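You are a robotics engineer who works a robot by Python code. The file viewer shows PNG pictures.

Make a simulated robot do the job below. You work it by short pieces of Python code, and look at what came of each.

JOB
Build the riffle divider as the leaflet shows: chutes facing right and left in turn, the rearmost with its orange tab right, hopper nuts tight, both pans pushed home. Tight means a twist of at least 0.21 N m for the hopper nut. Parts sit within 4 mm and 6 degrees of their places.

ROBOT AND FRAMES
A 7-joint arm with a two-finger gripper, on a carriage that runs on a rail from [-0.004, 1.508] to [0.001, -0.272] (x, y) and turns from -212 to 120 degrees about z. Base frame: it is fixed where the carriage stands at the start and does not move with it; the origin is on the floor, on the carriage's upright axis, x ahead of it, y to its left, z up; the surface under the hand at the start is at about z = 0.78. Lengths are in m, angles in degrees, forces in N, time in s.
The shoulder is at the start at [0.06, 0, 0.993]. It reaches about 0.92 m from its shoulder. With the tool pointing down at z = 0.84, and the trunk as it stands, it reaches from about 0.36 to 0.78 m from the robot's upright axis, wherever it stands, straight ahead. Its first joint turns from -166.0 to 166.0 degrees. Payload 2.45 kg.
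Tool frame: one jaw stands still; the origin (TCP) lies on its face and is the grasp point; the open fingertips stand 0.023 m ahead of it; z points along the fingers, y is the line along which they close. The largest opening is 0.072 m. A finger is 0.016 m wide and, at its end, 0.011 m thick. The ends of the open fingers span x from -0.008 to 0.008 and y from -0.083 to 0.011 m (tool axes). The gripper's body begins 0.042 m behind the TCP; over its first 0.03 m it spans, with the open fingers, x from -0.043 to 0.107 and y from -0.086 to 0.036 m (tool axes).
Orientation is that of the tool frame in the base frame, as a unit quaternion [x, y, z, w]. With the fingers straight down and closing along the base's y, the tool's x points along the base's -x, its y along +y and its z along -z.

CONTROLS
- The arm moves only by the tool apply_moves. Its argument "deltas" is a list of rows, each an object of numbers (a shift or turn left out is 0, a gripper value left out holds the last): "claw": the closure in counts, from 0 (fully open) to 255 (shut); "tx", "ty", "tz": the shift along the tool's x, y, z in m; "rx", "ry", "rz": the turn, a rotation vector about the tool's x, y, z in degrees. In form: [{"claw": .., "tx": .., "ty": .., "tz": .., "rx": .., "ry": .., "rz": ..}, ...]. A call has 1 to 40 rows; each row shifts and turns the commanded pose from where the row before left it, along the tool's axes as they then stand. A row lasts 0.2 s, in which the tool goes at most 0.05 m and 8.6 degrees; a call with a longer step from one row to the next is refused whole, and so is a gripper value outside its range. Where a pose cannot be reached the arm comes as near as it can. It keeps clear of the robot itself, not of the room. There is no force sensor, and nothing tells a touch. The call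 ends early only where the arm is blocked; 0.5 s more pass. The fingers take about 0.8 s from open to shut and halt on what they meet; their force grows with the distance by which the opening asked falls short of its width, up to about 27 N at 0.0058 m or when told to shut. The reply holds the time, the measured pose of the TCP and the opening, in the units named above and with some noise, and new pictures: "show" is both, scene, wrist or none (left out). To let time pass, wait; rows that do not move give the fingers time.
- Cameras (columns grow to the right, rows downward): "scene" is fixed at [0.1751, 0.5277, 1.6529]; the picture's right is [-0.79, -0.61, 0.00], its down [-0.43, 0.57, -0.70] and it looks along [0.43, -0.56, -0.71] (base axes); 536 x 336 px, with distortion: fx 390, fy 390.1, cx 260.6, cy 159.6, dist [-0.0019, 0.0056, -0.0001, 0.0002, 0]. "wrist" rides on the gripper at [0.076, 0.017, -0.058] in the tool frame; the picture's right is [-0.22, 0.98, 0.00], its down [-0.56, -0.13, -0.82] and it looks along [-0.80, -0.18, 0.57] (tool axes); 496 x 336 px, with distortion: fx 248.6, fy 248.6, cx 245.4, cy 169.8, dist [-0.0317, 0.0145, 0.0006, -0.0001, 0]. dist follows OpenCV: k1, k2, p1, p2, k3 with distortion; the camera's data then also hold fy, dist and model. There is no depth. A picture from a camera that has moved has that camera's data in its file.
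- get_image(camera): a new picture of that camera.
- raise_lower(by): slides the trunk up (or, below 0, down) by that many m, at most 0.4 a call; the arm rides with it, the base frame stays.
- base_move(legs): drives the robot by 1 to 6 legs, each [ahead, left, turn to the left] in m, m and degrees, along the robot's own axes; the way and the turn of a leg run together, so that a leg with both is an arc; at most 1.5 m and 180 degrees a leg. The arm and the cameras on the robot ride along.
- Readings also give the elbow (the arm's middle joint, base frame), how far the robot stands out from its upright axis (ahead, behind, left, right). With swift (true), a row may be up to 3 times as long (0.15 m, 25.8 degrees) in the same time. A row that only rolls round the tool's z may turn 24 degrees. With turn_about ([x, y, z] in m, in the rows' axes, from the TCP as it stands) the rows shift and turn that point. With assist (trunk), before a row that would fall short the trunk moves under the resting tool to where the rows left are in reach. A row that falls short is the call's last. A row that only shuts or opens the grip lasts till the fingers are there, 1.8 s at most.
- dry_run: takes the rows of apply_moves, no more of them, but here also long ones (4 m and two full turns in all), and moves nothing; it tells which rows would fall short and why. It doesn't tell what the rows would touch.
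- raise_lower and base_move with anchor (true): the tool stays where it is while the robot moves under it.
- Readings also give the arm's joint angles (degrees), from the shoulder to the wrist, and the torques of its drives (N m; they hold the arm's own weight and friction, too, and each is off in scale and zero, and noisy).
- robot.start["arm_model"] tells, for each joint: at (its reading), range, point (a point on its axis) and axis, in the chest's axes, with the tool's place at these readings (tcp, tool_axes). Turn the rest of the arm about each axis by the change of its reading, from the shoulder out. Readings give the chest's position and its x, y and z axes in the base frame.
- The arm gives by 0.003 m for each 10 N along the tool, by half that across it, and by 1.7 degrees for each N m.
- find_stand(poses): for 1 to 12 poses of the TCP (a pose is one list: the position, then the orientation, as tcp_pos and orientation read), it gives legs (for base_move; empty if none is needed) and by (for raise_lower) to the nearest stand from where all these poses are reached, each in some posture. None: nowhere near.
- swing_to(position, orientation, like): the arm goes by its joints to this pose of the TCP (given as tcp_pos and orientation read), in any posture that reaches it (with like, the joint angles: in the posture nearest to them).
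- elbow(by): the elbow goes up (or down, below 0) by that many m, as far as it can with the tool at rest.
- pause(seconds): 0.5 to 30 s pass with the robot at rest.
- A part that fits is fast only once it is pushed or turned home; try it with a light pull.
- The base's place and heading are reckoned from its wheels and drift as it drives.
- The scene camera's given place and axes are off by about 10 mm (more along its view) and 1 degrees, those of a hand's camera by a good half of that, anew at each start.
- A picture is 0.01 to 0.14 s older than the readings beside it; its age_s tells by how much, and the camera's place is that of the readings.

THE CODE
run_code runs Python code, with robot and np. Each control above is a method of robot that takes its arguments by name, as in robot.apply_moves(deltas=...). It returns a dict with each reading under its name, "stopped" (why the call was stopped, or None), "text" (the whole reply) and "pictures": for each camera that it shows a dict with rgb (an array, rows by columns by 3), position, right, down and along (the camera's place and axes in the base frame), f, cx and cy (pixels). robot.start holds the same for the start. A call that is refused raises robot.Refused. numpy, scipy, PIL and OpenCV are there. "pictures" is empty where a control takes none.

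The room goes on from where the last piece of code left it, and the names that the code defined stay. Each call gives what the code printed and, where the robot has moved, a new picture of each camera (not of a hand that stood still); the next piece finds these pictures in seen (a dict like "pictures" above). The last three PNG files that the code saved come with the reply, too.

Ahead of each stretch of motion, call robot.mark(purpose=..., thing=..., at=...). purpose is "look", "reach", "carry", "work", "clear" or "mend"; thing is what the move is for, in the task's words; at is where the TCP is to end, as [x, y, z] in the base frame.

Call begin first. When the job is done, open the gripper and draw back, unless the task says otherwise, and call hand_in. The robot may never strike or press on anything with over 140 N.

Request:
begin()

```text
The code runs in /workdir/runs/start0.
time: 0.0
tcp_pos: [0.3325, -0.3074, 1.1934]
orientation: [0.0, 1.0, 0.0, 0.0]
grip_width: 0.0718
joint angles: [64.2, 6.9, 17.7, 93.1, -31.3, 96.4, -75.5]
joint torques: [-0.6, -13.91, 0.29, -8.21, -0.06, -0.13, -0.03]
elbow: [0.1054, -0.0703, 1.3926]
trunk travel left (down, up): [-0.476, 0.114]
robot x, y, heading: [-0.0027, -0.0, 0.1]
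stands out: [0.39, 0.228, 1.718, 0.482]
chest position: [0.0008, -0.0001, 0.9935]
chest axes: [[1.0, 0.0, 0.0], [0.0, 1.0, 0.0], [0.0, 0.0, 1.0]]
at 0 s; pictures: scene, wrist
```

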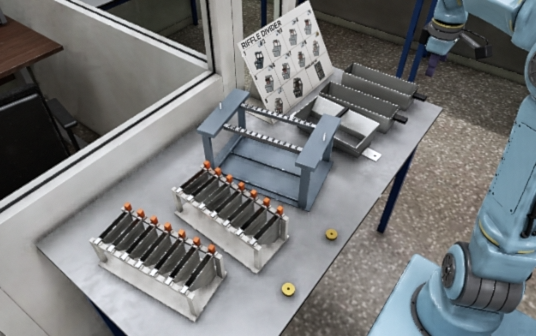

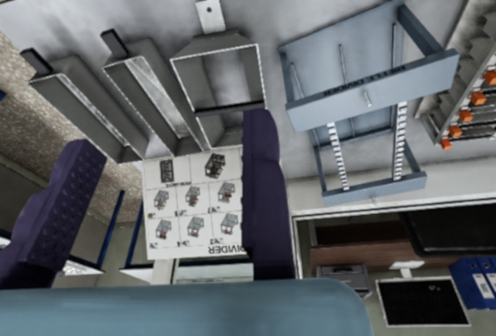

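```python
import cv2, numpy as np
from PIL import Image
print(robot.start.keys())
print(robot.start['text'])
print(robot.start['arm_model'])
for k,p in robot.start['pictures'].items():
    print(k,{a:b for a,b in p.items() if a!='rgb'})
def up(p,name,box=None,s=3):
    im=p['rgb'] if isinstance(p,dict) else p
    if box: im=im[box[1]:box[3],box[0]:box[2]]
    im=cv2.resize(im,None,fx=s,fy=s,interpolation=cv2.INTER_CUBIC)
    Image.fromarray(im).save(name)
S0=robot.start['pictures']['scene'];W0=robot.start['pictures']['wrist']
up(S0,'s.png',s=3);up(W0,'w.png',s=3)
up(S0,'l.png',(225,0,345,130),8)
print([m for m in dir(robot) if not m.startswith('_')])
```

```text
dict_keys(['stopped', 'text', 'time', 'tcp_pos', 'orientation', 'grip_width', 'joint angles', 'joint torques', 'elbow', 'trunk travel left (down, up)', 'robot x, y, heading', 'stands out', 'chest position', 'chest axes', 'pictures', 'arm_model'])
time: 0.0
tcp_pos: [0.3325, -0.3074, 1.1934]
orientation: [0.0, 1.0, 0.0, 0.0]
grip_width: 0.0718
joint angles: [64.2, 6.9, 17.7, 93.1, -31.3, 96.4, -75.5]
joint torques: [-0.6, -13.91, 0.29, -8.21, -0.06, -0.13, -0.03]
elbow: [0.1054, -0.0703, 1.3926]
trunk travel left (down, up): [-0.476, 0.114]
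robot x, y, heading: [-0.0027, -0.0, 0.1]
stands out: [0.39, 0.228, 1.718, 0.482]
chest position: [0.0008, -0.0001, 0.9935]
chest axes: [[1.0, 0.0, 0.0], [0.0, 1.0, 0.0], [0.0, 0.0, 1.0]]
{'at': [64.21, 6.87, 17.67, 93.06, -31.28, 96.36, -75.48], 'range': [[-164.0, 164.0], [-84.0, 118.0], [-147.0, 147.0], [2.0, 147.0], [-164.0, 164.0], [-164.0, 164.0], [-172.0, 172.0]], 'point': [[0.06, 0.0, -0.1684], [0.06, 0.0, 0.0], [0.0663, -0.0131, 0.1209], [0.1073, -0.0712, 0.3986], [0.1814, -0.1508, 0.419], [0.3315, -0.3079, 0.3823], [0.3315, -0.3079, 0.3123]], 'axis': [[0.0, 0.0, -1.0], [0.9004, 0.4351, 0.0], [0.052, -0.1077, 0.9928], [0.7269, 0.6858, 0.0363], [0.6811, -0.713, -0.1668], [0.8388, 0.2166, -0.4996], [0.0006, 0.0001, -1.0]], 'slides': [False, False, False, False, False, False, False], 'tcp': [0.3316, -0.3079, 0.2007], 'tool_axes': [[-1.0, 0.0007, -0.0006], [0.0007, 1.0, 0.0001], [0.0006, 0.0001, -1.0]]}
scene {'position': array([0.1751, 0.5277, 1.6529]), 'right': array([-0.793 , -0.6092,  0.    ]), 'down': array([-0.4347,  0.5659, -0.7005]), 'along': array([ 0.4267, -0.5556, -0.7136]), 'f': 390.0, 'cx': 260.6, 'cy': 159.6, 'fy': 390.1, 'dist': array([-0.0019,  0.0056, -0.0001,  0.0002,  0.    ]), 'model': 'radial', 'age_s': 0.119}
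wrist {'position': array([ 0.2558, -0.2915,  1.2521]), 'right': array([2.173e-01, 9.761e-01, 4.000e-04]), 'down': array([ 0.5585, -0.1246,  0.8201]), 'along': array([ 0.8006, -0.1779, -0.5721]), 'f': 248.6, 'cx': 245.4, 'cy': 169.8, 'fy': 248.6, 'dist': array([-0.0317,  0.0145,  0.0006, -0.0001,  0.    ]), 'model': 'radial', 'age_s': 0.111}
['Refused', 'start']
at 0 s; pictures: s.png, w.png, l.png
```

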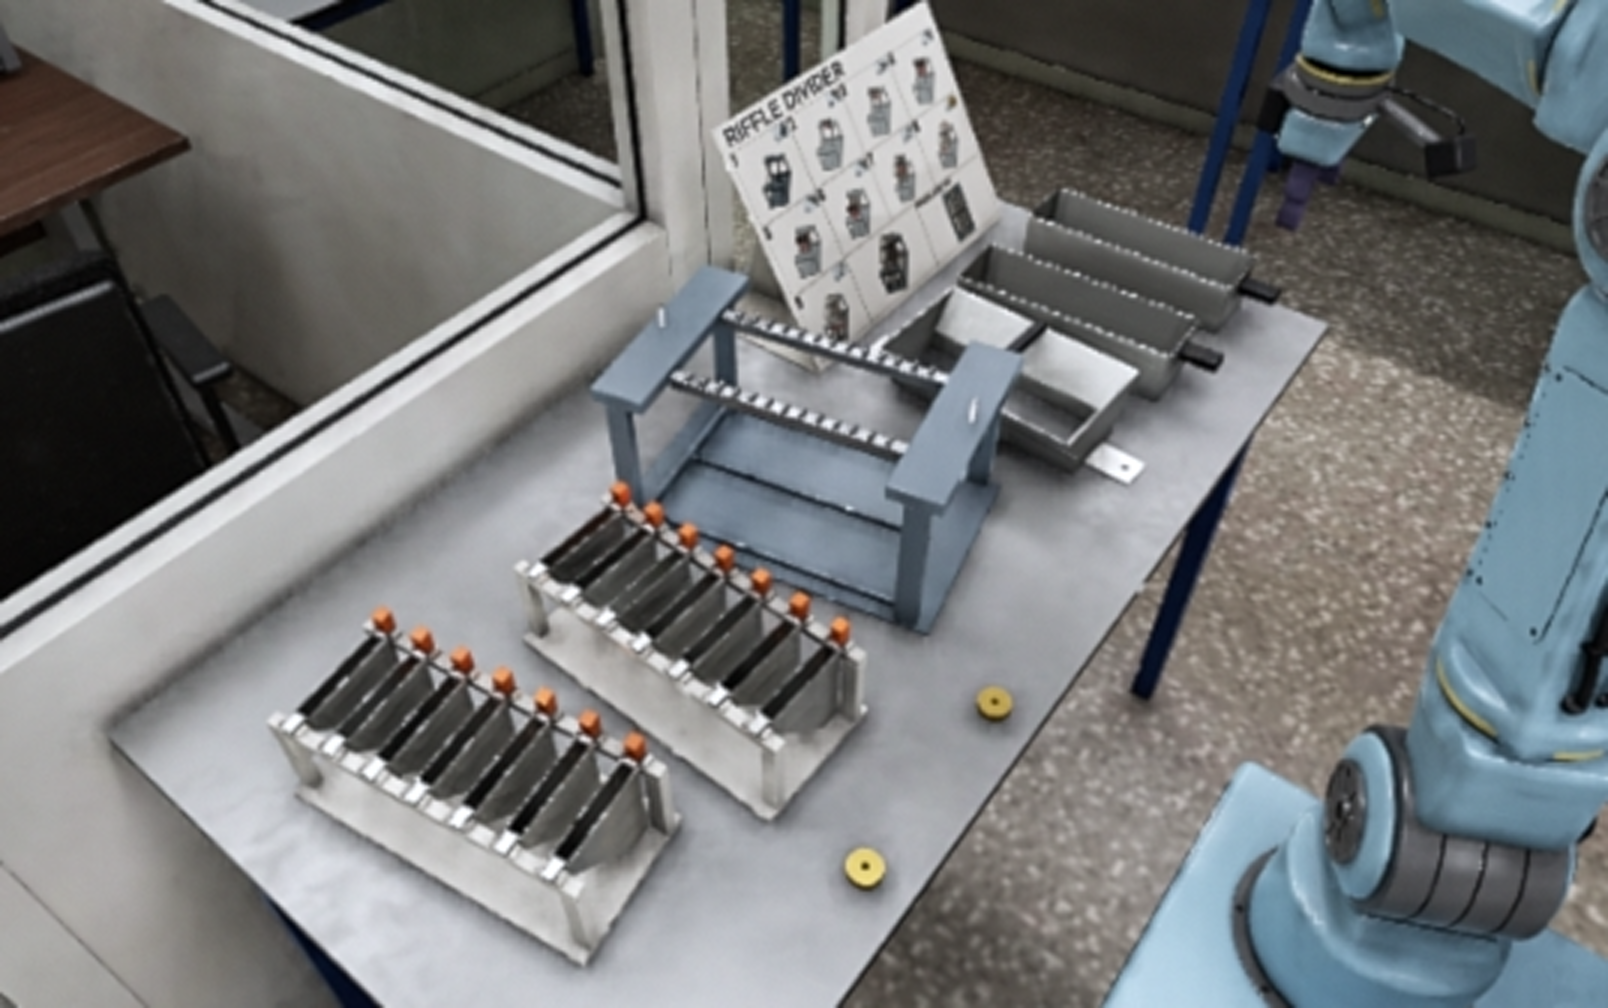

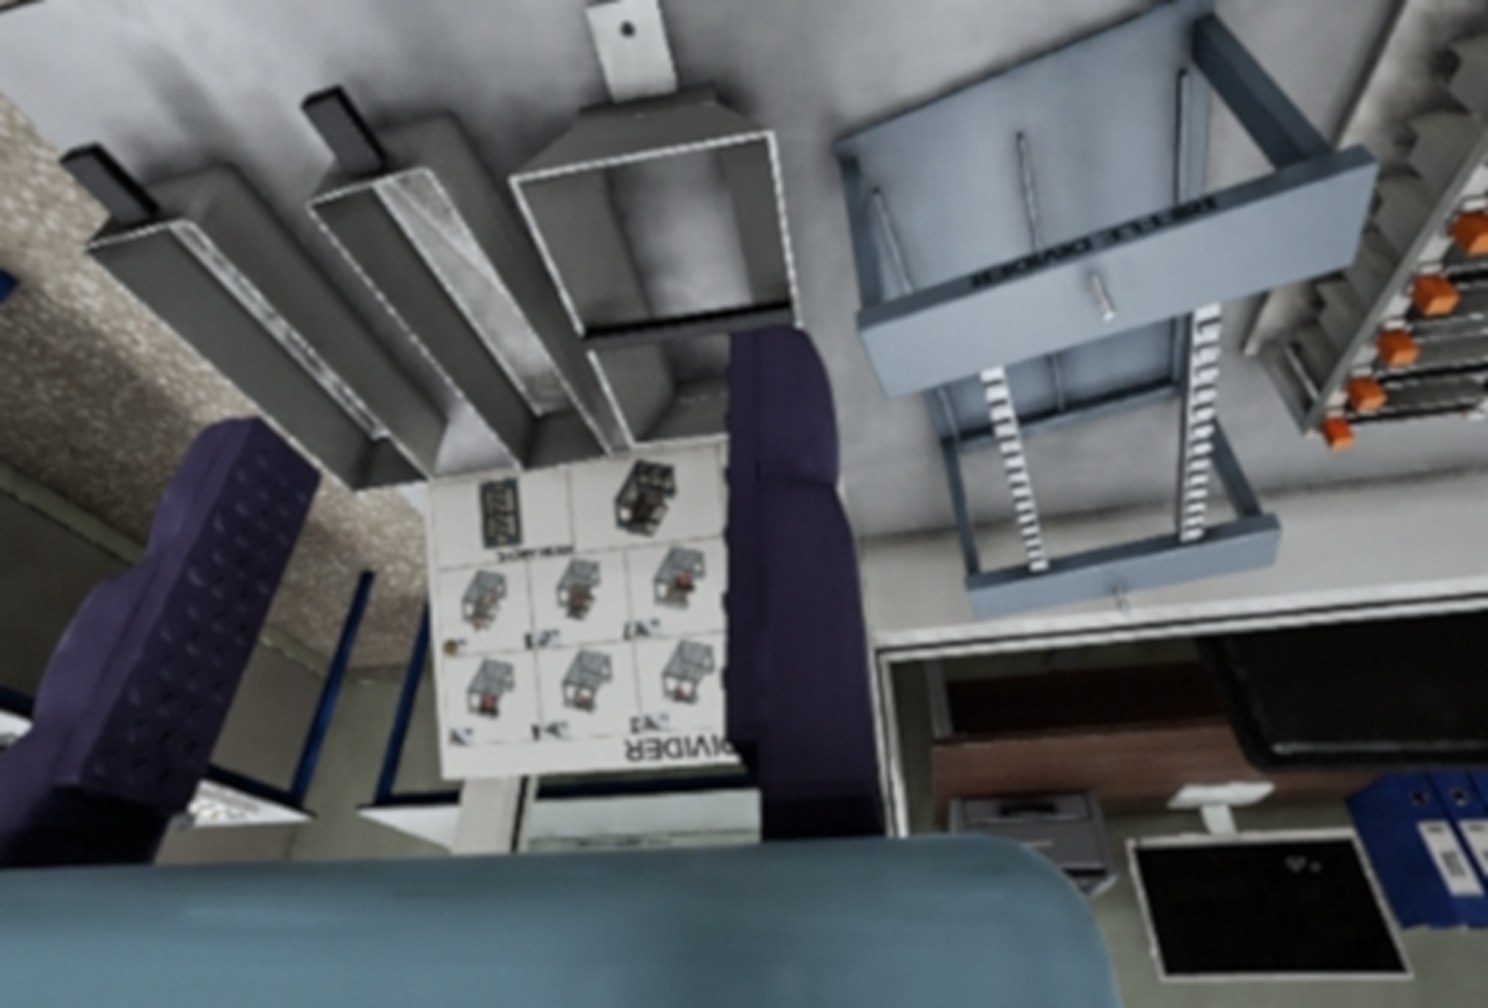

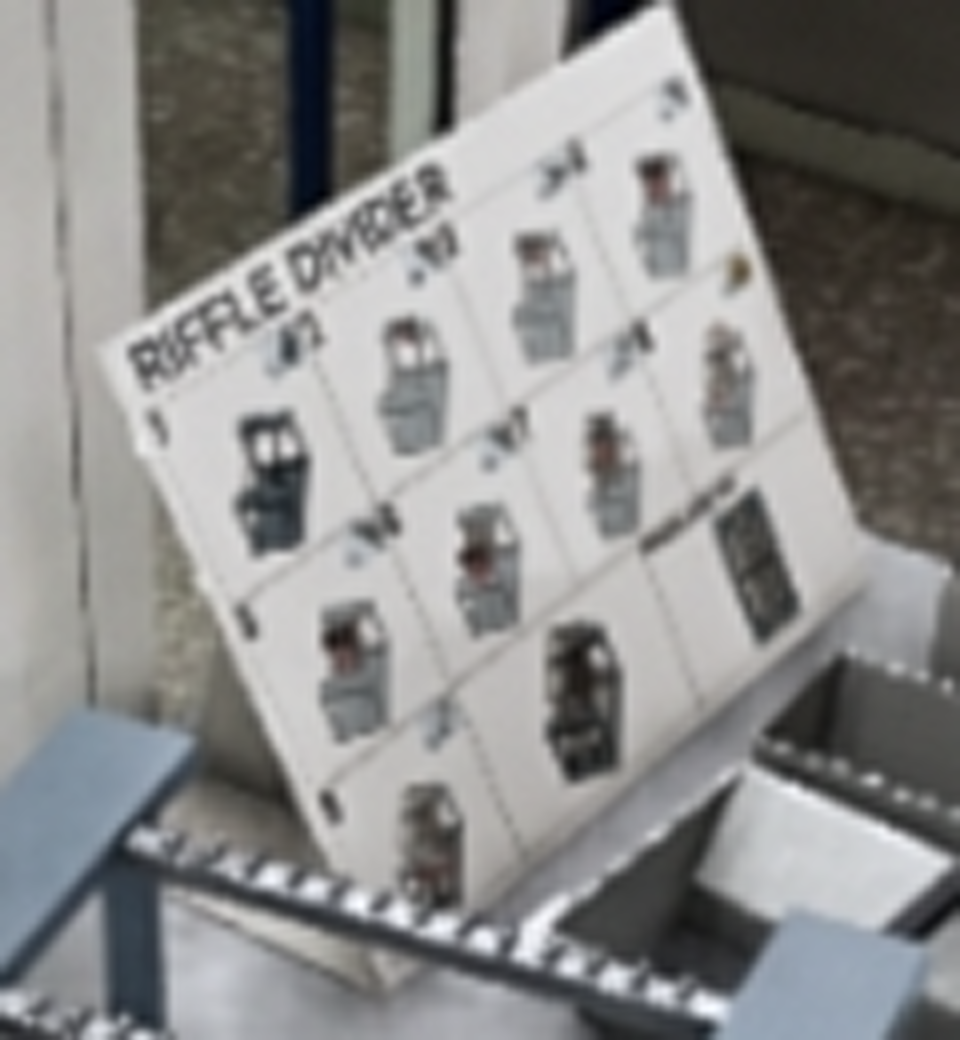

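```python
def grab(cam,n=8):
    ims=[]
    for i in range(n):
        r=robot.get_image(camera=cam)
        p=r['pictures'][cam]; ims.append(p['rgb'].astype(np.float32))
    q=dict(p); q['rgb']=np.clip(np.mean(ims,0),0,255).astype(np.uint8); q['std']=np.std(ims,0).mean()
    return q
S0=grab('scene',12);W0=grab('wrist',12)
print(S0['std'],W0['std'])
print({a:b for a,b in W0.items() if a!='rgb'})
def up(p,name,box=None,s=3,rot=False,gam=1.0,sharp=0):
    im=p['rgb'] if isinstance(p,dict) else p
    if box: im=im[box[1]:box[3],box[0]:box[2]]
    im=cv2.resize(im,None,fx=s,fy=s,interpolation=cv2.INTER_LANCZOS4)
    if sharp:
        b=cv2.GaussianBlur(im.astype(np.float32),(0,0),s*0.9); im=np.clip(im+sharp*(im-b),0,255).astype(np.uint8)
    if gam!=1: im=(255*(im/255.)**gam).astype(np.uint8)
    if rot: im=im[::-1,::-1]
    Image.fromarray(np.ascontiguousarray(im)).save(name)
up(W0,'a.png',(135,140,265,270),8,rot=True,sharp=0.8)
up(S0,'b.png',(80,150,300,330),6,sharp=0.5)
up(S0,'c.png',(185,50,445,220),6,sharp=0.5)
```

```text
0.7216406 5.059495
{'position': array([ 0.2558, -0.2915,  1.2521]), 'right': array([2.173e-01, 9.761e-01, 4.000e-04]), 'down': array([ 0.5585, -0.1246,  0.8201]), 'along': array([ 0.8006, -0.1779, -0.5721]), 'f': 248.6, 'cx': 245.4, 'cy': 169.8, 'fy': 248.6, 'dist': array([-0.0317,  0.0145,  0.0006, -0.0001,  0.    ]), 'model': 'radial', 'age_s': 0.111, 'std': np.float32(5.059495)}
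at 0 s; pictures: a.png, b.png, c.png
```

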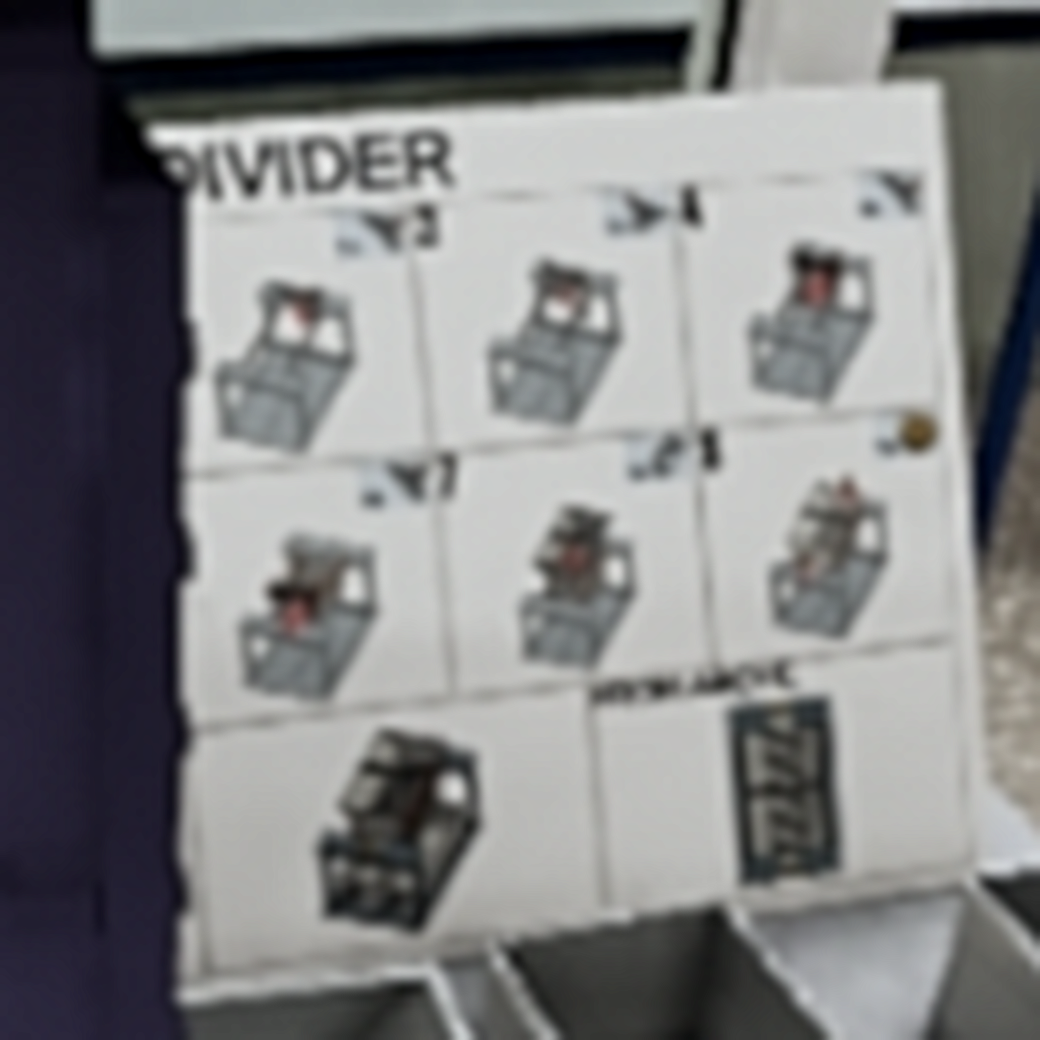

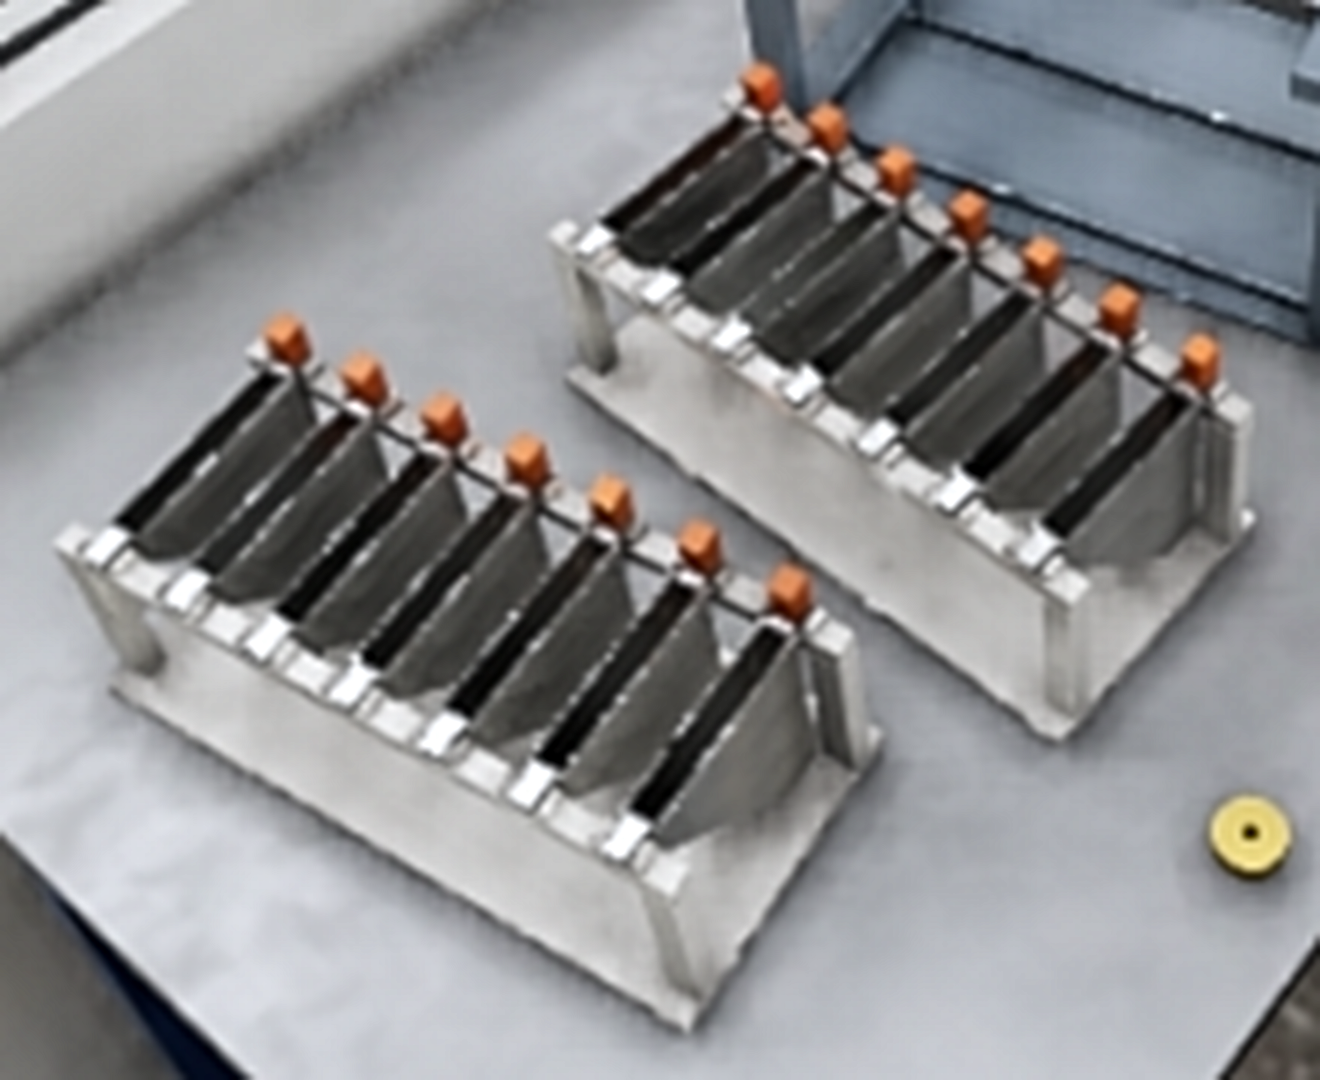

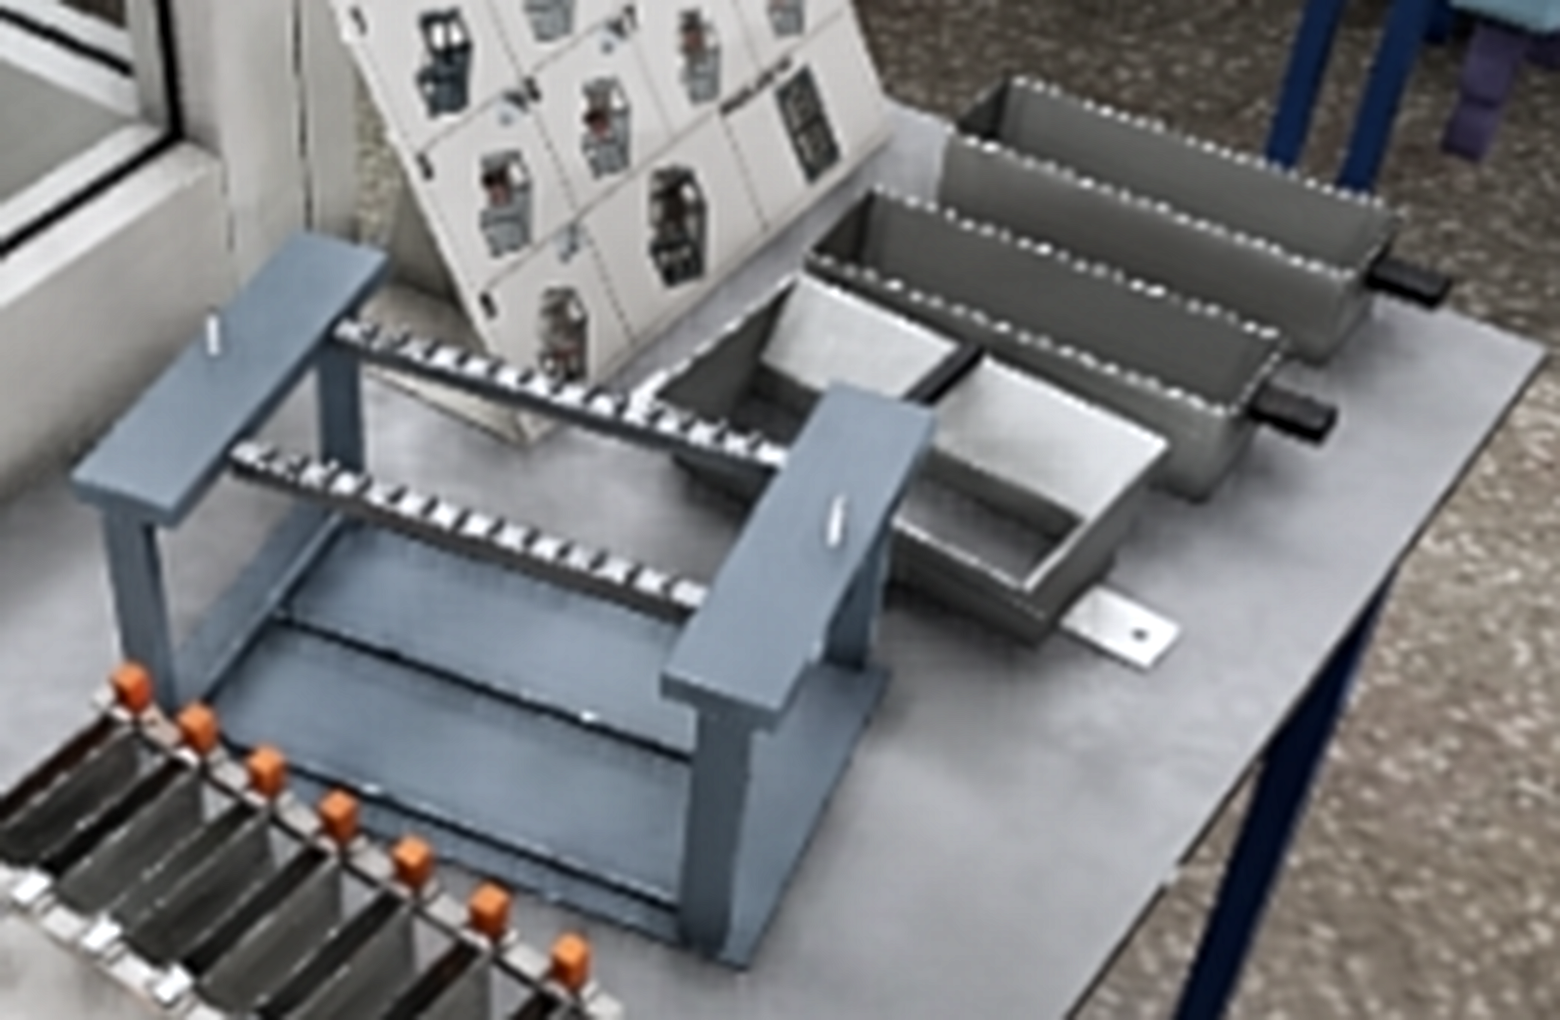

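```python
from scipy.spatial.transform import Rotation as Rot
from scipy.optimize import least_squares
def K(p): return np.array([[p['f'],0,p['cx']],[0,p['fy'],p['cy']],[0,0,1.]])
def Rc(p):
    R=np.array([p['right'],p['down'],p['along']]).T
    u,s,v=np.linalg.svd(R); return u@v
def ray(p,uv):
    n=cv2.undistortPoints(np.array(uv,float).reshape(1,1,2),K(p),p['dist']).ravel()
    d=Rc(p)@np.array([n[0],n[1],1]); return d/np.linalg.norm(d)
def onz(p,uv,z):
    d=ray(p,uv); return p['position']+d*(z-p['position'][2])/d[2]
def proj(p,P):
    P=np.array(P,float).reshape(-1,3); c=(P-p['position'])@Rc(p)
    x=c[:,0]/c[:,2];y=c[:,1]/c[:,2];k1,k2,p1,p2,k3=p['dist'];r2=x*x+y*y
    g=1+k1*r2+k2*r2*r2
    xd=x*g+2*p1*x*y+p2*(r2+2*x*x);yd=y*g+p1*(r2+2*y*y)+2*p2*x*y
    return np.c_[p['f']*xd+p['cx'],p['fy']*yd+p['cy']]
def tri(*obs):
    A=np.zeros((3,3));b=np.zeros(3)
    for p,uv in obs:
        d=ray(p,uv);M=np.eye(3)-np.outer(d,d);A+=M;b+=M@p['position']
    X=np.linalg.solve(A,b)
    return X,[np.round(proj(p,X)[0]-uv,1) for p,uv in obs]
np.set_printoptions(precision=4,suppress=True,linewidth=160)
def px(x,y,box=(0,0),s=3): return np.array([box[0]+(x+.5)/s-.5,box[1]+(y+.5)/s-.5])
c=lambda x,y:px(x,y,(185,50),6)
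b=lambda x,y:px(x,y,(80,150),6)
w=lambda x,y:px(x,y)
pairs={'front stud top':(c(840,497),w(1108,316)),'front stud base':(c(834,545),w(1094,276)),'rear stud base':(c(213,352),w(1118,590)),
'front beam FL top':(c(778,708),w(1375,163)),'front beam FR top':(c(935,408),w(861,330)),'front beam RR top':(c(838,383),w(888,396)),'front beam RL':(c(663,675),w(1352,264)),
'rear beam RL':(c(72,478),w(1276,562)),'rear beam RR':(c(305,232),w(975,614)),'rear beam FR':(c(388,255),w(968,585)),'rear beam FL':(c(168,508),w(1279,528)),
'hopper hole':(c(1141,634),w(627,29)),'hopper FL':(c(1030,588),w(771,133)),'hopper FR':(c(1166,442),w(513,180)),
'pan1 FL':(c(1232,412),w(430,171)),'pan1 FR':(c(1285,338),w(311,207)),'pan2 FL':(c(1345,275),w(187,223)),'pan2 FR':(c(1395,212),w(88,249)),
'tab1':(b(762,85),w(1338,436)),'tab2':(b(828,127),w(1366,396)),'tab3':(b(897,170),w(1398,350)),'tab4':(b(969,214),w(1436,296))}
for k,(a1,a2) in pairs.items(): print(k,*tri((S0,a1),(W0,a2)))
for k,uv in {'nut1':px(994,702),'nut2':px(865,866)}.items(): print(k,onz(S0,uv,0.79))
for uv in [(1328,325),(110,738),(842,1000)]: print('table',onz(S0,px(*uv),0.78))
ims=[robot.get_image(camera='wrist')['pictures']['wrist']['rgb'].astype(np.float32) for i in range(5)]
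print([im.mean() for im in ims])
print([cv2.phaseCorrelate(ims[0][...,1],im[...,1])[0] for im in ims])
```

```text
front stud top [ 0.5084 -0.1747  0.9848] [array([-0.8, -1.6]), array([ 0.7, -3.4])]
front stud base [ 0.5074 -0.1738  0.9578] [array([-0.8, -1.5]), array([ 0.6, -3.3])]
rear stud base [ 0.8125 -0.1088  0.9657] [array([-0.6, -3.1]), array([ 1. , -3.7])]
front beam FL top [ 0.4716 -0.0707  0.9611] [array([-0.7, -1. ]), array([ 0.8, -2.6])]
front beam FR top [ 0.5188 -0.2848  0.9569] [array([-0.6, -1.3]), array([ 0.4, -2.8])]
front beam RR top [ 0.5654 -0.2735  0.959 ] [array([-0.7, -2.1]), array([ 0.7, -3.8])]
front beam RL [ 0.5212 -0.059   0.9617] [array([-1. , -1.8]), array([ 1.2, -3.9])]
rear beam RL [0.7999 0.0002 0.9648] [array([-0.6, -2.4]), array([ 0.7, -2.8])]
rear beam RR [ 0.8444 -0.2155  0.9599] [array([-0.3, -2.6]), array([ 0.8, -3. ])]
rear beam FR [ 0.7963 -0.2233  0.9597] [array([-0.3, -1.9]), array([ 0.6, -2.3])]
rear beam FL [ 0.7537 -0.0124  0.9627] [array([-0.7, -2.3]), array([ 0.8, -3. ])]
hopper hole [ 0.4266 -0.3956  0.7738] [array([-0.7, -0.7]), array([-0.3, -2. ])]
hopper FL [ 0.4669 -0.3193  0.8444] [array([-1. , -1.2]), array([-0. , -3.1])]
hopper FR [ 0.4653 -0.4746  0.8366] [array([-0.8, -1.2]), array([-0.3, -2.9])]
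pan1 FL [ 0.448  -0.5192  0.8375] [array([-0.9, -1.3]), array([-0.5, -3.2])]
pan1 FR [ 0.4542 -0.6063  0.8328] [array([-0.9, -1.4]), array([-0.6, -3.4])]
pan2 FL [ 0.455  -0.7071  0.8167] [array([-0.7, -1.1]), array([-0.5, -2.5])]
pan2 FR [ 0.4563 -0.7883  0.8171] [array([-0.6, -1.2]), array([-0.3, -2.5])]
tab1 [0.7335 0.0412 0.9055] [array([-0.8, -2.1]), array([ 0.8, -2.8])]
tab2 [0.693  0.0426 0.9051] [array([-0.9, -1.9]), array([ 0.8, -2.8])]
tab3 [0.6522 0.0437 0.9048] [array([-0.9, -1.8]), array([ 0.9, -2.7])]
tab4 [0.6109 0.0447 0.9048] [array([-0.8, -1.4]), array([ 0.8, -2.5])]
nut1 [ 0.38   -0.0411  0.79  ]
nut2 [0.3829 0.1518 0.79  ]
table [ 0.3364 -0.7574  0.78  ]
table [0.9663 0.447  0.78  ]
table [0.3397 0.2426 0.78  ]
[np.float32(100.2402), np.float32(98.21067), np.float32(96.91226), np.float32(103.57895), np.float32(99.83847)]
[(0.0, 0.0), (-0.005545072692797248, -0.001698956993379852), (-0.005712893834441957, -0.001609186977987065), (-0.00715748182554421, -0.003206416817988611), (-0.005694400313160486, 0.0012158182322821176)]
at 0 s; pictures: none, as the robot has not moved
```

```python
import time
up(W0,'a.png',(300,85,435,215),9,rot=True,sharp=0.5)
up(W0,'b.png',(400,0,496,165),7,rot=True,sharp=0.3,gam=0.8)
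AM=robot.start['arm_model']
def fk(q,chest=np.array([0.0008,-0.0001,0.9935])):
    R=np.eye(3);t=np.zeros(3);pts=[]
    for i in range(7):
        a=np.array(AM['axis'][i]);a=a/np.linalg.norm(a);p=np.array(AM['point'][i])
        pts.append(R@p+t+chest)
        Ri=Rot.from_rotvec(a*np.radians(q[i]-AM['at'][i])).as_matrix()
        t=R@(p-Ri@p)+t;R=R@Ri
    return R@np.array(AM['tcp'])+t+chest,R@np.array(AM['tool_axes']).T,np.array(pts)
print(fk(robot.start['joint angles']))
print(fk([0]*7))
R0=Rot.from_quat([0,1,0,0]).as_matrix()
def Rdown(yaw): return Rot.from_euler('z',yaw,degrees=True).as_matrix()@R0
P0=np.array(robot.start['tcp_pos'])
# finger corners in wrist picture
T=lambda v:P0+R0@np.array(v)
print(proj(W0,[T([.008,0,.023]),T([.008,.011,.023]),T([-.008,0,.023]),T([.008,-.072,.023]),T([-.008,-.072,.023]),T([.008,-.083,.023])])*3+1)
print((W0['position']-P0)@R0, R0.T@Rc(W0))
```

```text
(array([ 0.3325, -0.3077,  1.1938]), array([[-1.    , -0.0001, -0.0005],
       [-0.0001,  1.    ,  0.0015],
       [ 0.0005,  0.0015, -1.    ]]), array([[ 0.0608, -0.0001,  0.8251],
       [ 0.0608, -0.0001,  0.9935],
       [ 0.0671, -0.0133,  1.1144],
       [ 0.1082, -0.0715,  1.3921],
       [ 0.1824, -0.151 ,  1.4123],
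       [ 0.3326, -0.308 ,  1.3754],
       [ 0.3325, -0.3079,  1.3054]]))
(array([ 0.0606, -0.0001,  1.9051]), array([[ 1.    ,  0.0002, -0.0001],
       [-0.0002,  1.    , -0.    ],
       [ 0.0001,  0.    ,  1.    ]]), array([[ 0.0608, -0.0001,  0.8251],
       [ 0.0608, -0.0001,  0.9935],
       [ 0.0608, -0.0001,  1.1153],
       [ 0.099 , -0.0001,  1.3994],
       [ 0.0607, -0.0001,  1.5032],
       [ 0.0607, -0.0001,  1.7235],
       [ 0.0607, -0.0001,  1.7935]]))
[[732.7259 320.7511]
 [810.4489 307.3267]
 [755.2746 397.9115]
 [291.253  399.3555]
 [353.8279 460.7759]
 [233.089  409.8922]]
[ 0.0767  0.0159 -0.0587] [[-0.2172 -0.5584 -0.8006]
 [ 0.9761 -0.1246 -0.1779]
 [-0.0004 -0.8201  0.5722]]
at 0 s; pictures: a.png, b.png
```

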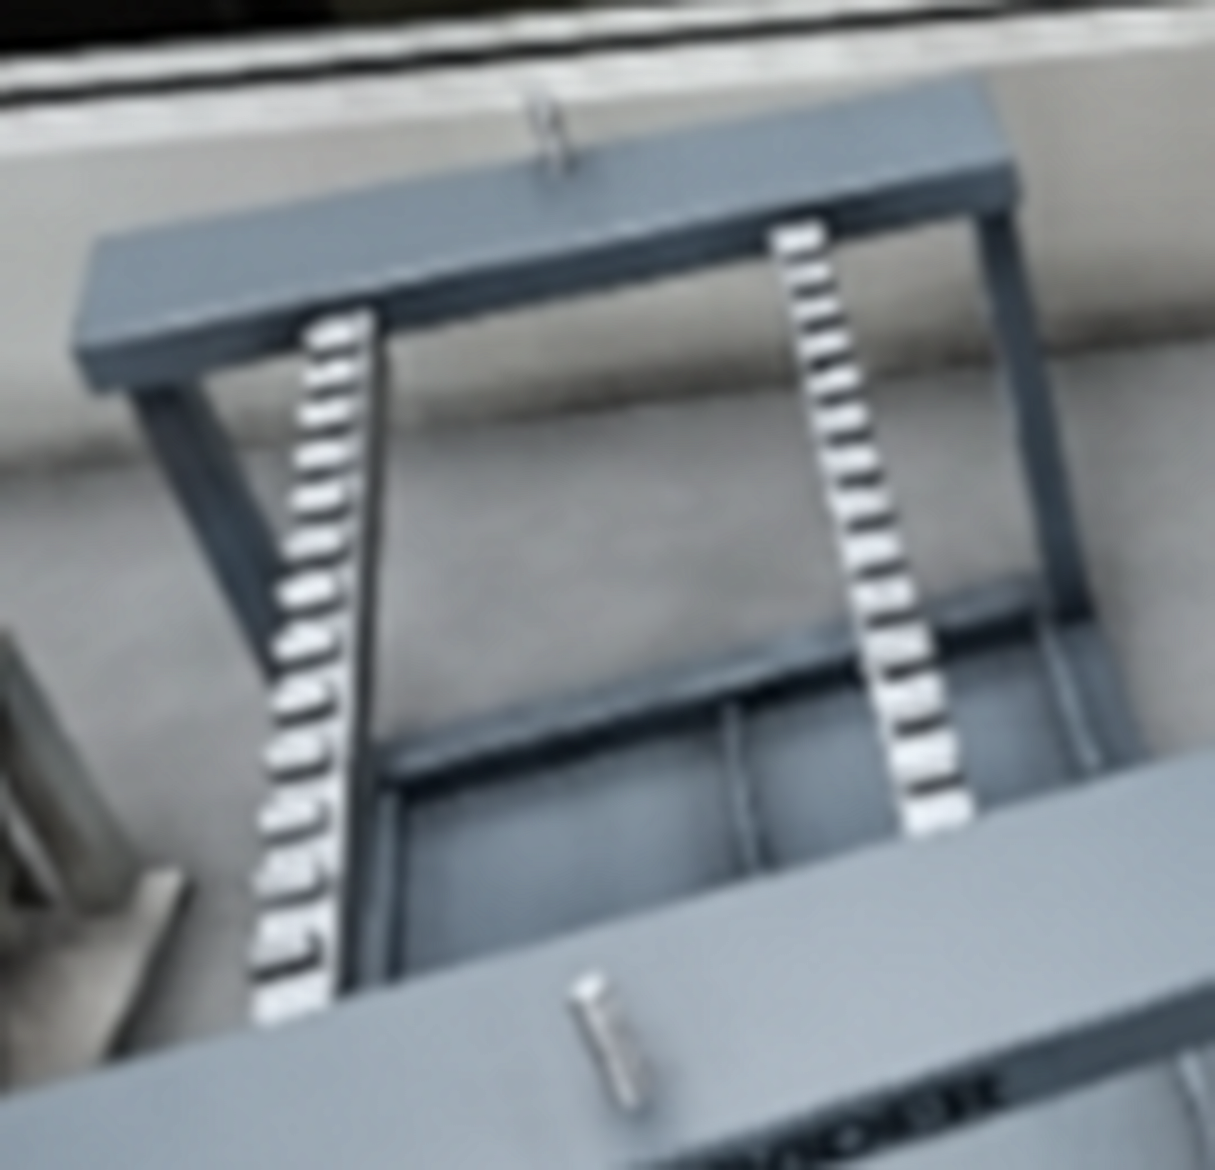

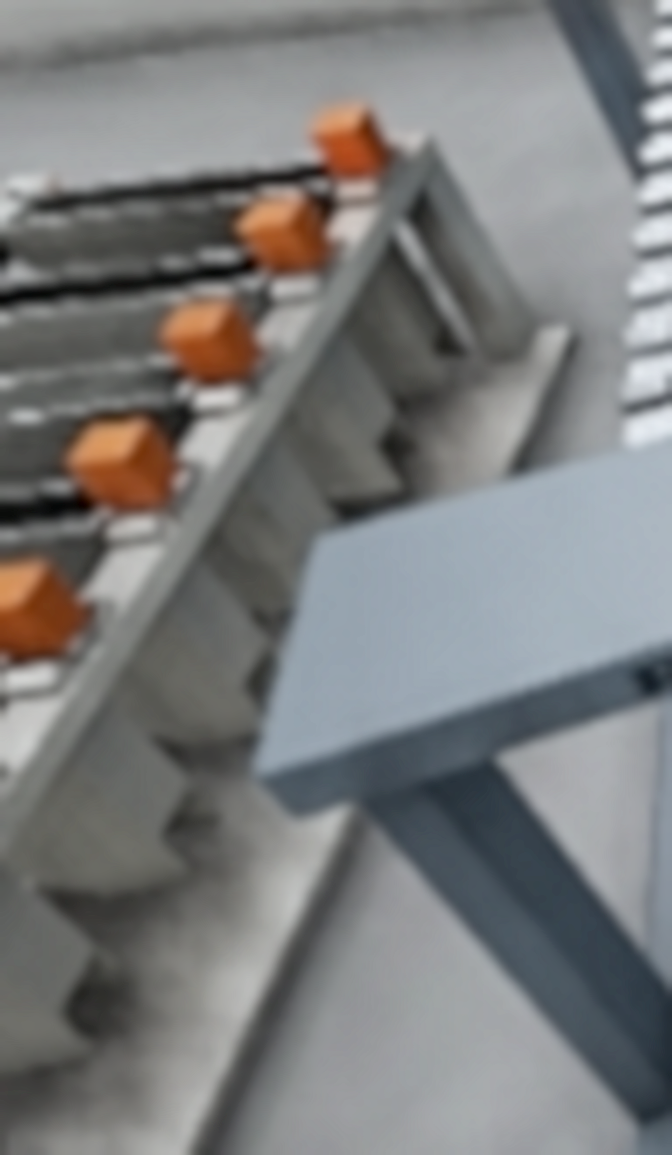

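```python
from scipy.spatial.transform import Slerp
CMD={'p':P0.copy(),'R':R0.copy(),'claw':0}
LOG=[];VIEWS={'W0':W0}
W0['tp']=P0.copy();W0['tR']=R0.copy();W0['cp']=P0.copy();W0['cR']=R0.copy()
def plan(wps,start=None,vmax=0.23,wmax=41,acc=0.5):
    """wps: dicts p,R,(claw),(v),(blend). Rounded corners, smooth timing, 0.2 s samples."""
    st=start or CMD
    W=[dict(p=np.array(st['p']),R=st['R'],claw=st['claw'])]
    for x in wps:
        W.append(dict(p=np.array(x.get('p',W[-1]['p']),float),R=x.get('R',W[-1]['R']),claw=x.get('claw',W[-1]['claw']),v=x.get('v',vmax),blend=x.get('blend',0.03)))
    n=len(W)-1;L=np.array([W[i]['p'] for i in range(n+1)])
    rv=[Rot.from_matrix(W[i+1]['R']@W[i]['R'].T).as_rotvec() for i in range(n)]
    ln=[max(np.linalg.norm(L[i+1]-L[i]),1e-6) for i in range(n)]
    # progress vector u (n segments), overlapped in the corners
    U=[];N=60
    bl=[(0,0)]*(n+1)
    for i in range(1,n):
        r=W[i]['blend'];bl[i]=(min(r/ln[i-1],.5),min(r/ln[i],.5))
    for i in range(n):
        for s in np.linspace(bl[i][1],1-bl[i+1][0],N):
            u=np.zeros(n);u[:i]=1;u[i]=s;U.append(u)
        if i<n-1 and bl[i+1][0]>0:
            for t in np.linspace(0,1,N)[1:-1]:
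                u=np.zeros(n);u[:i]=1;u[i]=1-bl[i+1][0]*(1-t)**2;u[i+1]=bl[i+1][1]*t*t;U.append(u)
    U=np.array(U)
    def pose(u):
        p=L[0]+u@(L[1:]-L[:-1]);R=W[0]['R']
        for i in range(n):
            if u[i]>0:R=Rot.from_rotvec(rv[i]*u[i]).as_matrix()@R
        return p,R,W[0]['claw']+sum(u[i]*(W[i+1]['claw']-W[i]['claw']) for i in range(n))
    dU=np.diff(U,axis=0)
    dp=np.linalg.norm(dU@(L[1:]-L[:-1]),axis=1);da=np.degrees(np.linalg.norm(dU@np.array(rv),axis=1))
    ds=np.maximum(np.maximum(dp,da*vmax/wmax),1e-9)
    vs=np.array([W[i+1]['v'] for i in range(n)])
    wgt=dU*np.array(ln)+1e-15*(dU>0)+1e-30
    vl=np.minimum(vmax,((wgt*vs).sum(1)/wgt.sum(1))*ds/np.maximum(dp,1e-9));vl[ds<=1e-9]=vmax
    v=np.r_[0,np.minimum(vl[:-1],vl[1:]),0]
    for i in range(len(ds)):v[i+1]=min(v[i+1],np.sqrt(v[i]**2+2*acc*ds[i]))
    for i in range(len(ds))[::-1]:v[i]=min(v[i],np.sqrt(v[i+1]**2+2*acc*ds[i]))
    t=np.r_[0,np.cumsum(2*ds/np.maximum(v[:-1]+v[1:],1e-9))]
    m=max(1,int(np.ceil(t[-1]/0.2)))
    return [pose(np.array([np.interp(tt,t,U[:,i]) for i in range(n)])) for tt in np.linspace(0,t[-1],m+1)[1:]]
def torows(poses,start=None,ramp=False):
    st=start or CMD;p,R=st['p'],st['R'];rows=[]
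    for q,Q,cl in poses:
        d=R.T@(q-p);r=Rot.from_matrix(R.T@Q).as_rotvec(degrees=True)
        rows.append(dict(tx=float(d[0]),ty=float(d[1]),tz=float(d[2]),rx=float(r[0]),ry=float(r[1]),rz=float(r[2]),claw=int(round(cl))));p,R=q,Q
    return rows
def rep(r,pr=True):
    global LAST
    LAST=r;LOG.append({k:v for k,v in r.items() if k!='pictures'})
    p=np.array(r['tcp_pos']);R=Rot.from_quat(r['orientation']).as_matrix()
    if pr:
        print('t',r['time'],'tcp',p,'err mm',np.round((p-CMD['p'])*1e3,1),'rot err',np.round(Rot.from_matrix(R@CMD['R'].T).as_rotvec(degrees=True),2),'grip',r['grip_width'],'stopped',r['stopped'])
        print('   q',r['joint angles'],'tau',r['joint torques'])
    if r['stopped']: print(r['text'])
    return r
def send(poses,**kw):
    for i in range(0,len(poses),40):
        ch=poses[i:i+40]
        r=robot.apply_moves(deltas=torows(ch),**kw)
        CMD.update(p=ch[-1][0].copy(),R=ch[-1][1].copy(),claw=int(round(ch[-1][2])))
        rep(r)
        if r['stopped']: raise RuntimeError('stopped')
    return r
def go(wps,**kw): return send(plan(wps,**kw))
def dry(wps,**kw):
    ps=plan(wps,**kw);r=robot.dry_run(deltas=torows(ps[:40] if len(ps)<=40 else ps[1::2]+ps[-1:]));print(len(ps),'rows;',r['text']);return r
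def shot(name,n=6):
    ims=[];tp=[];tq=[];cp=[]
    for i in range(n):
        r=robot.get_image(camera='wrist');p=r['pictures']['wrist'];ims.append(p['rgb'].astype(np.float32))
    q=dict(p);q['rgb']=np.clip(np.mean(ims,0),0,255).astype(np.uint8)
    q['tp']=np.array(LAST['tcp_pos']);q['tR']=Rot.from_quat(LAST['orientation']).as_matrix();q['cp']=CMD['p'].copy();q['cR']=CMD['R'].copy();q['grip']=LAST['grip_width']
    VIEWS[name]=q;return q
wp=[dict(p=[0.555,-0.135,1.05],R=Rdown(12))]
r=dry(wp)
robot.mark(purpose='reach',thing='first chute',at=[0.555,-0.135,1.05])
r=go(wp)
print(r['text'])
W1=shot('W1');up(W1,'a.png',s=3,rot=True)
print((W1['position']-W1['tp'])@W1['tR'], W1['tR'].T@Rc(W1))
print(robot.get_image(camera='wrist')['text'])
```

```text
10 rows; every row is in reach
t 2.5 tcp [ 0.5538 -0.1359  1.0506] err mm [-1.2 -0.9  0.6] rot err [ 0.25 -0.2  -0.07] grip 0.0718 stopped None
   q [33.7, 26.8, 26.1, 91.9, -33.8, 75.7, -37.6] tau [-0.22, -20.74, 2.06, -6.99, 0.01, -0.15, -0.09]
time: 2.5
tcp_pos: [0.5538, -0.1359, 1.0506]
orientation: [-0.104, 0.995, 0.002, 0.002]
grip_width: 0.0718
joint angles: [33.7, 26.8, 26.1, 91.9, -33.8, 75.7, -37.6]
joint torques: [-0.22, -20.74, 2.06, -6.99, 0.01, -0.15, -0.09]
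elbow: [0.2463, -0.1036, 1.3389]
joints allow a turn about the tool's z of: [330.0, -150.0]
trunk travel left (down, up): [-0.476, 0.114]
robot x, y, heading: [-0.0027, -0.0, 0.1]
stands out: [0.613, 0.228, 1.718, 0.482]
chest position: [0.0007, -0.0001, 0.9935]
chest axes: [[1.0, 0.0, 0.0001], [0.0, 1.0, 0.0], [-0.0001, 0.0, 1.0]]
[ 0.0759  0.0157 -0.0593] [[-0.2196 -0.5623 -0.7973]
 [ 0.9756 -0.1256 -0.1801]
 [ 0.0011 -0.8173  0.5761]]
taken
at 3 s; pictures: scene, wrist, a.png
```

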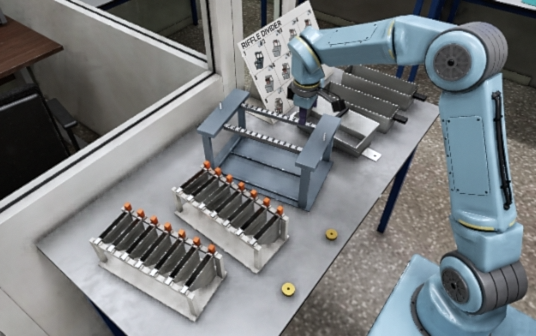

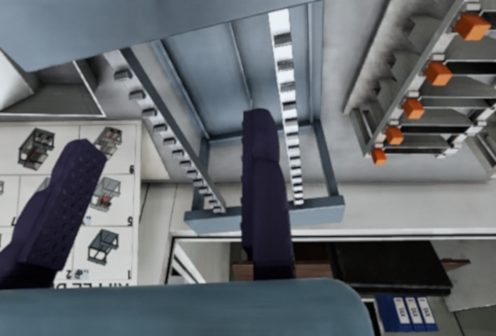

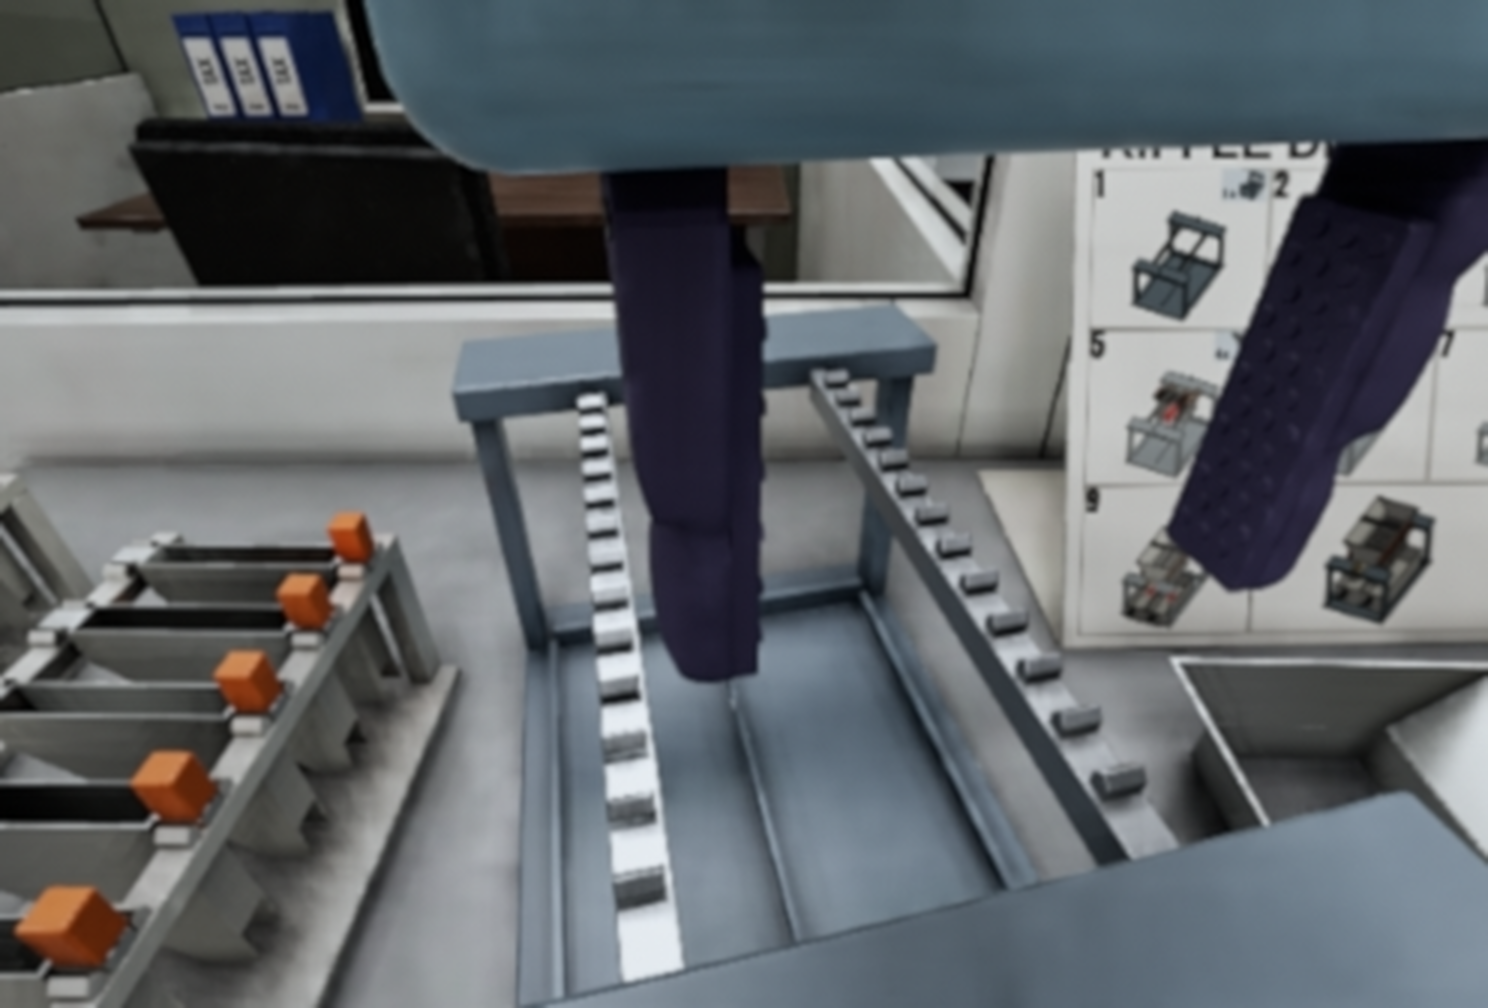

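```python
for i in range(4):
    r=robot.get_image(camera='wrist');p=r['pictures']['wrist'];print(r.keys(),p['position'],p['along'],p['right'],p['age_s'])
print(LAST['pictures'].keys(), seen['wrist']['position'])
def grid(p,name,box,s=8,gam=1.0,pts=None,lines=None,step=10,sharp=0,rot=False):
    im=p['rgb'][box[1]:box[3],box[0]:box[2]]
    im=cv2.resize(im,None,fx=s,fy=s,interpolation=cv2.INTER_CUBIC)
    if sharp:
        bb=cv2.GaussianBlur(im.astype(np.float32),(0,0),s*0.9); im=np.clip(im+sharp*(im-bb),0,255).astype(np.uint8)
    if gam!=1: im=(255*(im/255.)**gam).astype(np.uint8)
    im=np.ascontiguousarray(im)
    f=lambda uv:(int(round(((uv[0]-box[0]+.5)*s-.5)*16)),int(round(((uv[1]-box[1]+.5)*s-.5)*16)))
    if lines is not None:
        for l in lines:
            l=np.array(l)
            if np.all(np.abs(l)<3000): cv2.polylines(im,[np.array([f(x) for x in l],np.int32)],False,(0,255,0),1,cv2.LINE_AA,4)
    if pts is not None:
        for x in pts:
            if np.all(np.abs(x)<3000): cv2.circle(im,f(x),40,(255,0,0),-1,cv2.LINE_AA,4)
    if rot: im=np.ascontiguousarray(im[::-1,::-1])
    Image.fromarray(im).save(name)
grid(W1,'a.png',(95,30,245,240),6,sharp=0.4)
grid(W1,'b.png',(235,0,400,240),5,sharp=0.4)
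grid(W1,'c.png',(330,0,496,180),6,sharp=0.4,gam=0.8)
```

```text
dict_keys(['stopped', 'text', 'taken', 'pictures']) [ 0.4761 -0.1365  1.1096] [ 0.8193 -0.0088 -0.5733] [0.0131 0.9999 0.0033] 0.131
dict_keys(['stopped', 'text', 'taken', 'pictures']) [ 0.4761 -0.1365  1.1096] [ 0.8193 -0.0088 -0.5733] [0.0131 0.9999 0.0033] 0.131
dict_keys(['stopped', 'text', 'taken', 'pictures']) [ 0.4761 -0.1365  1.1096] [ 0.8193 -0.0088 -0.5733] [0.0131 0.9999 0.0033] 0.131
dict_keys(['stopped', 'text', 'taken', 'pictures']) [ 0.4761 -0.1365  1.1096] [ 0.8193 -0.0088 -0.5733] [0.0131 0.9999 0.0033] 0.131
dict_keys([]) [ 0.4761 -0.1365  1.1096]
at 3 s; pictures: a.png, b.png, c.png
```

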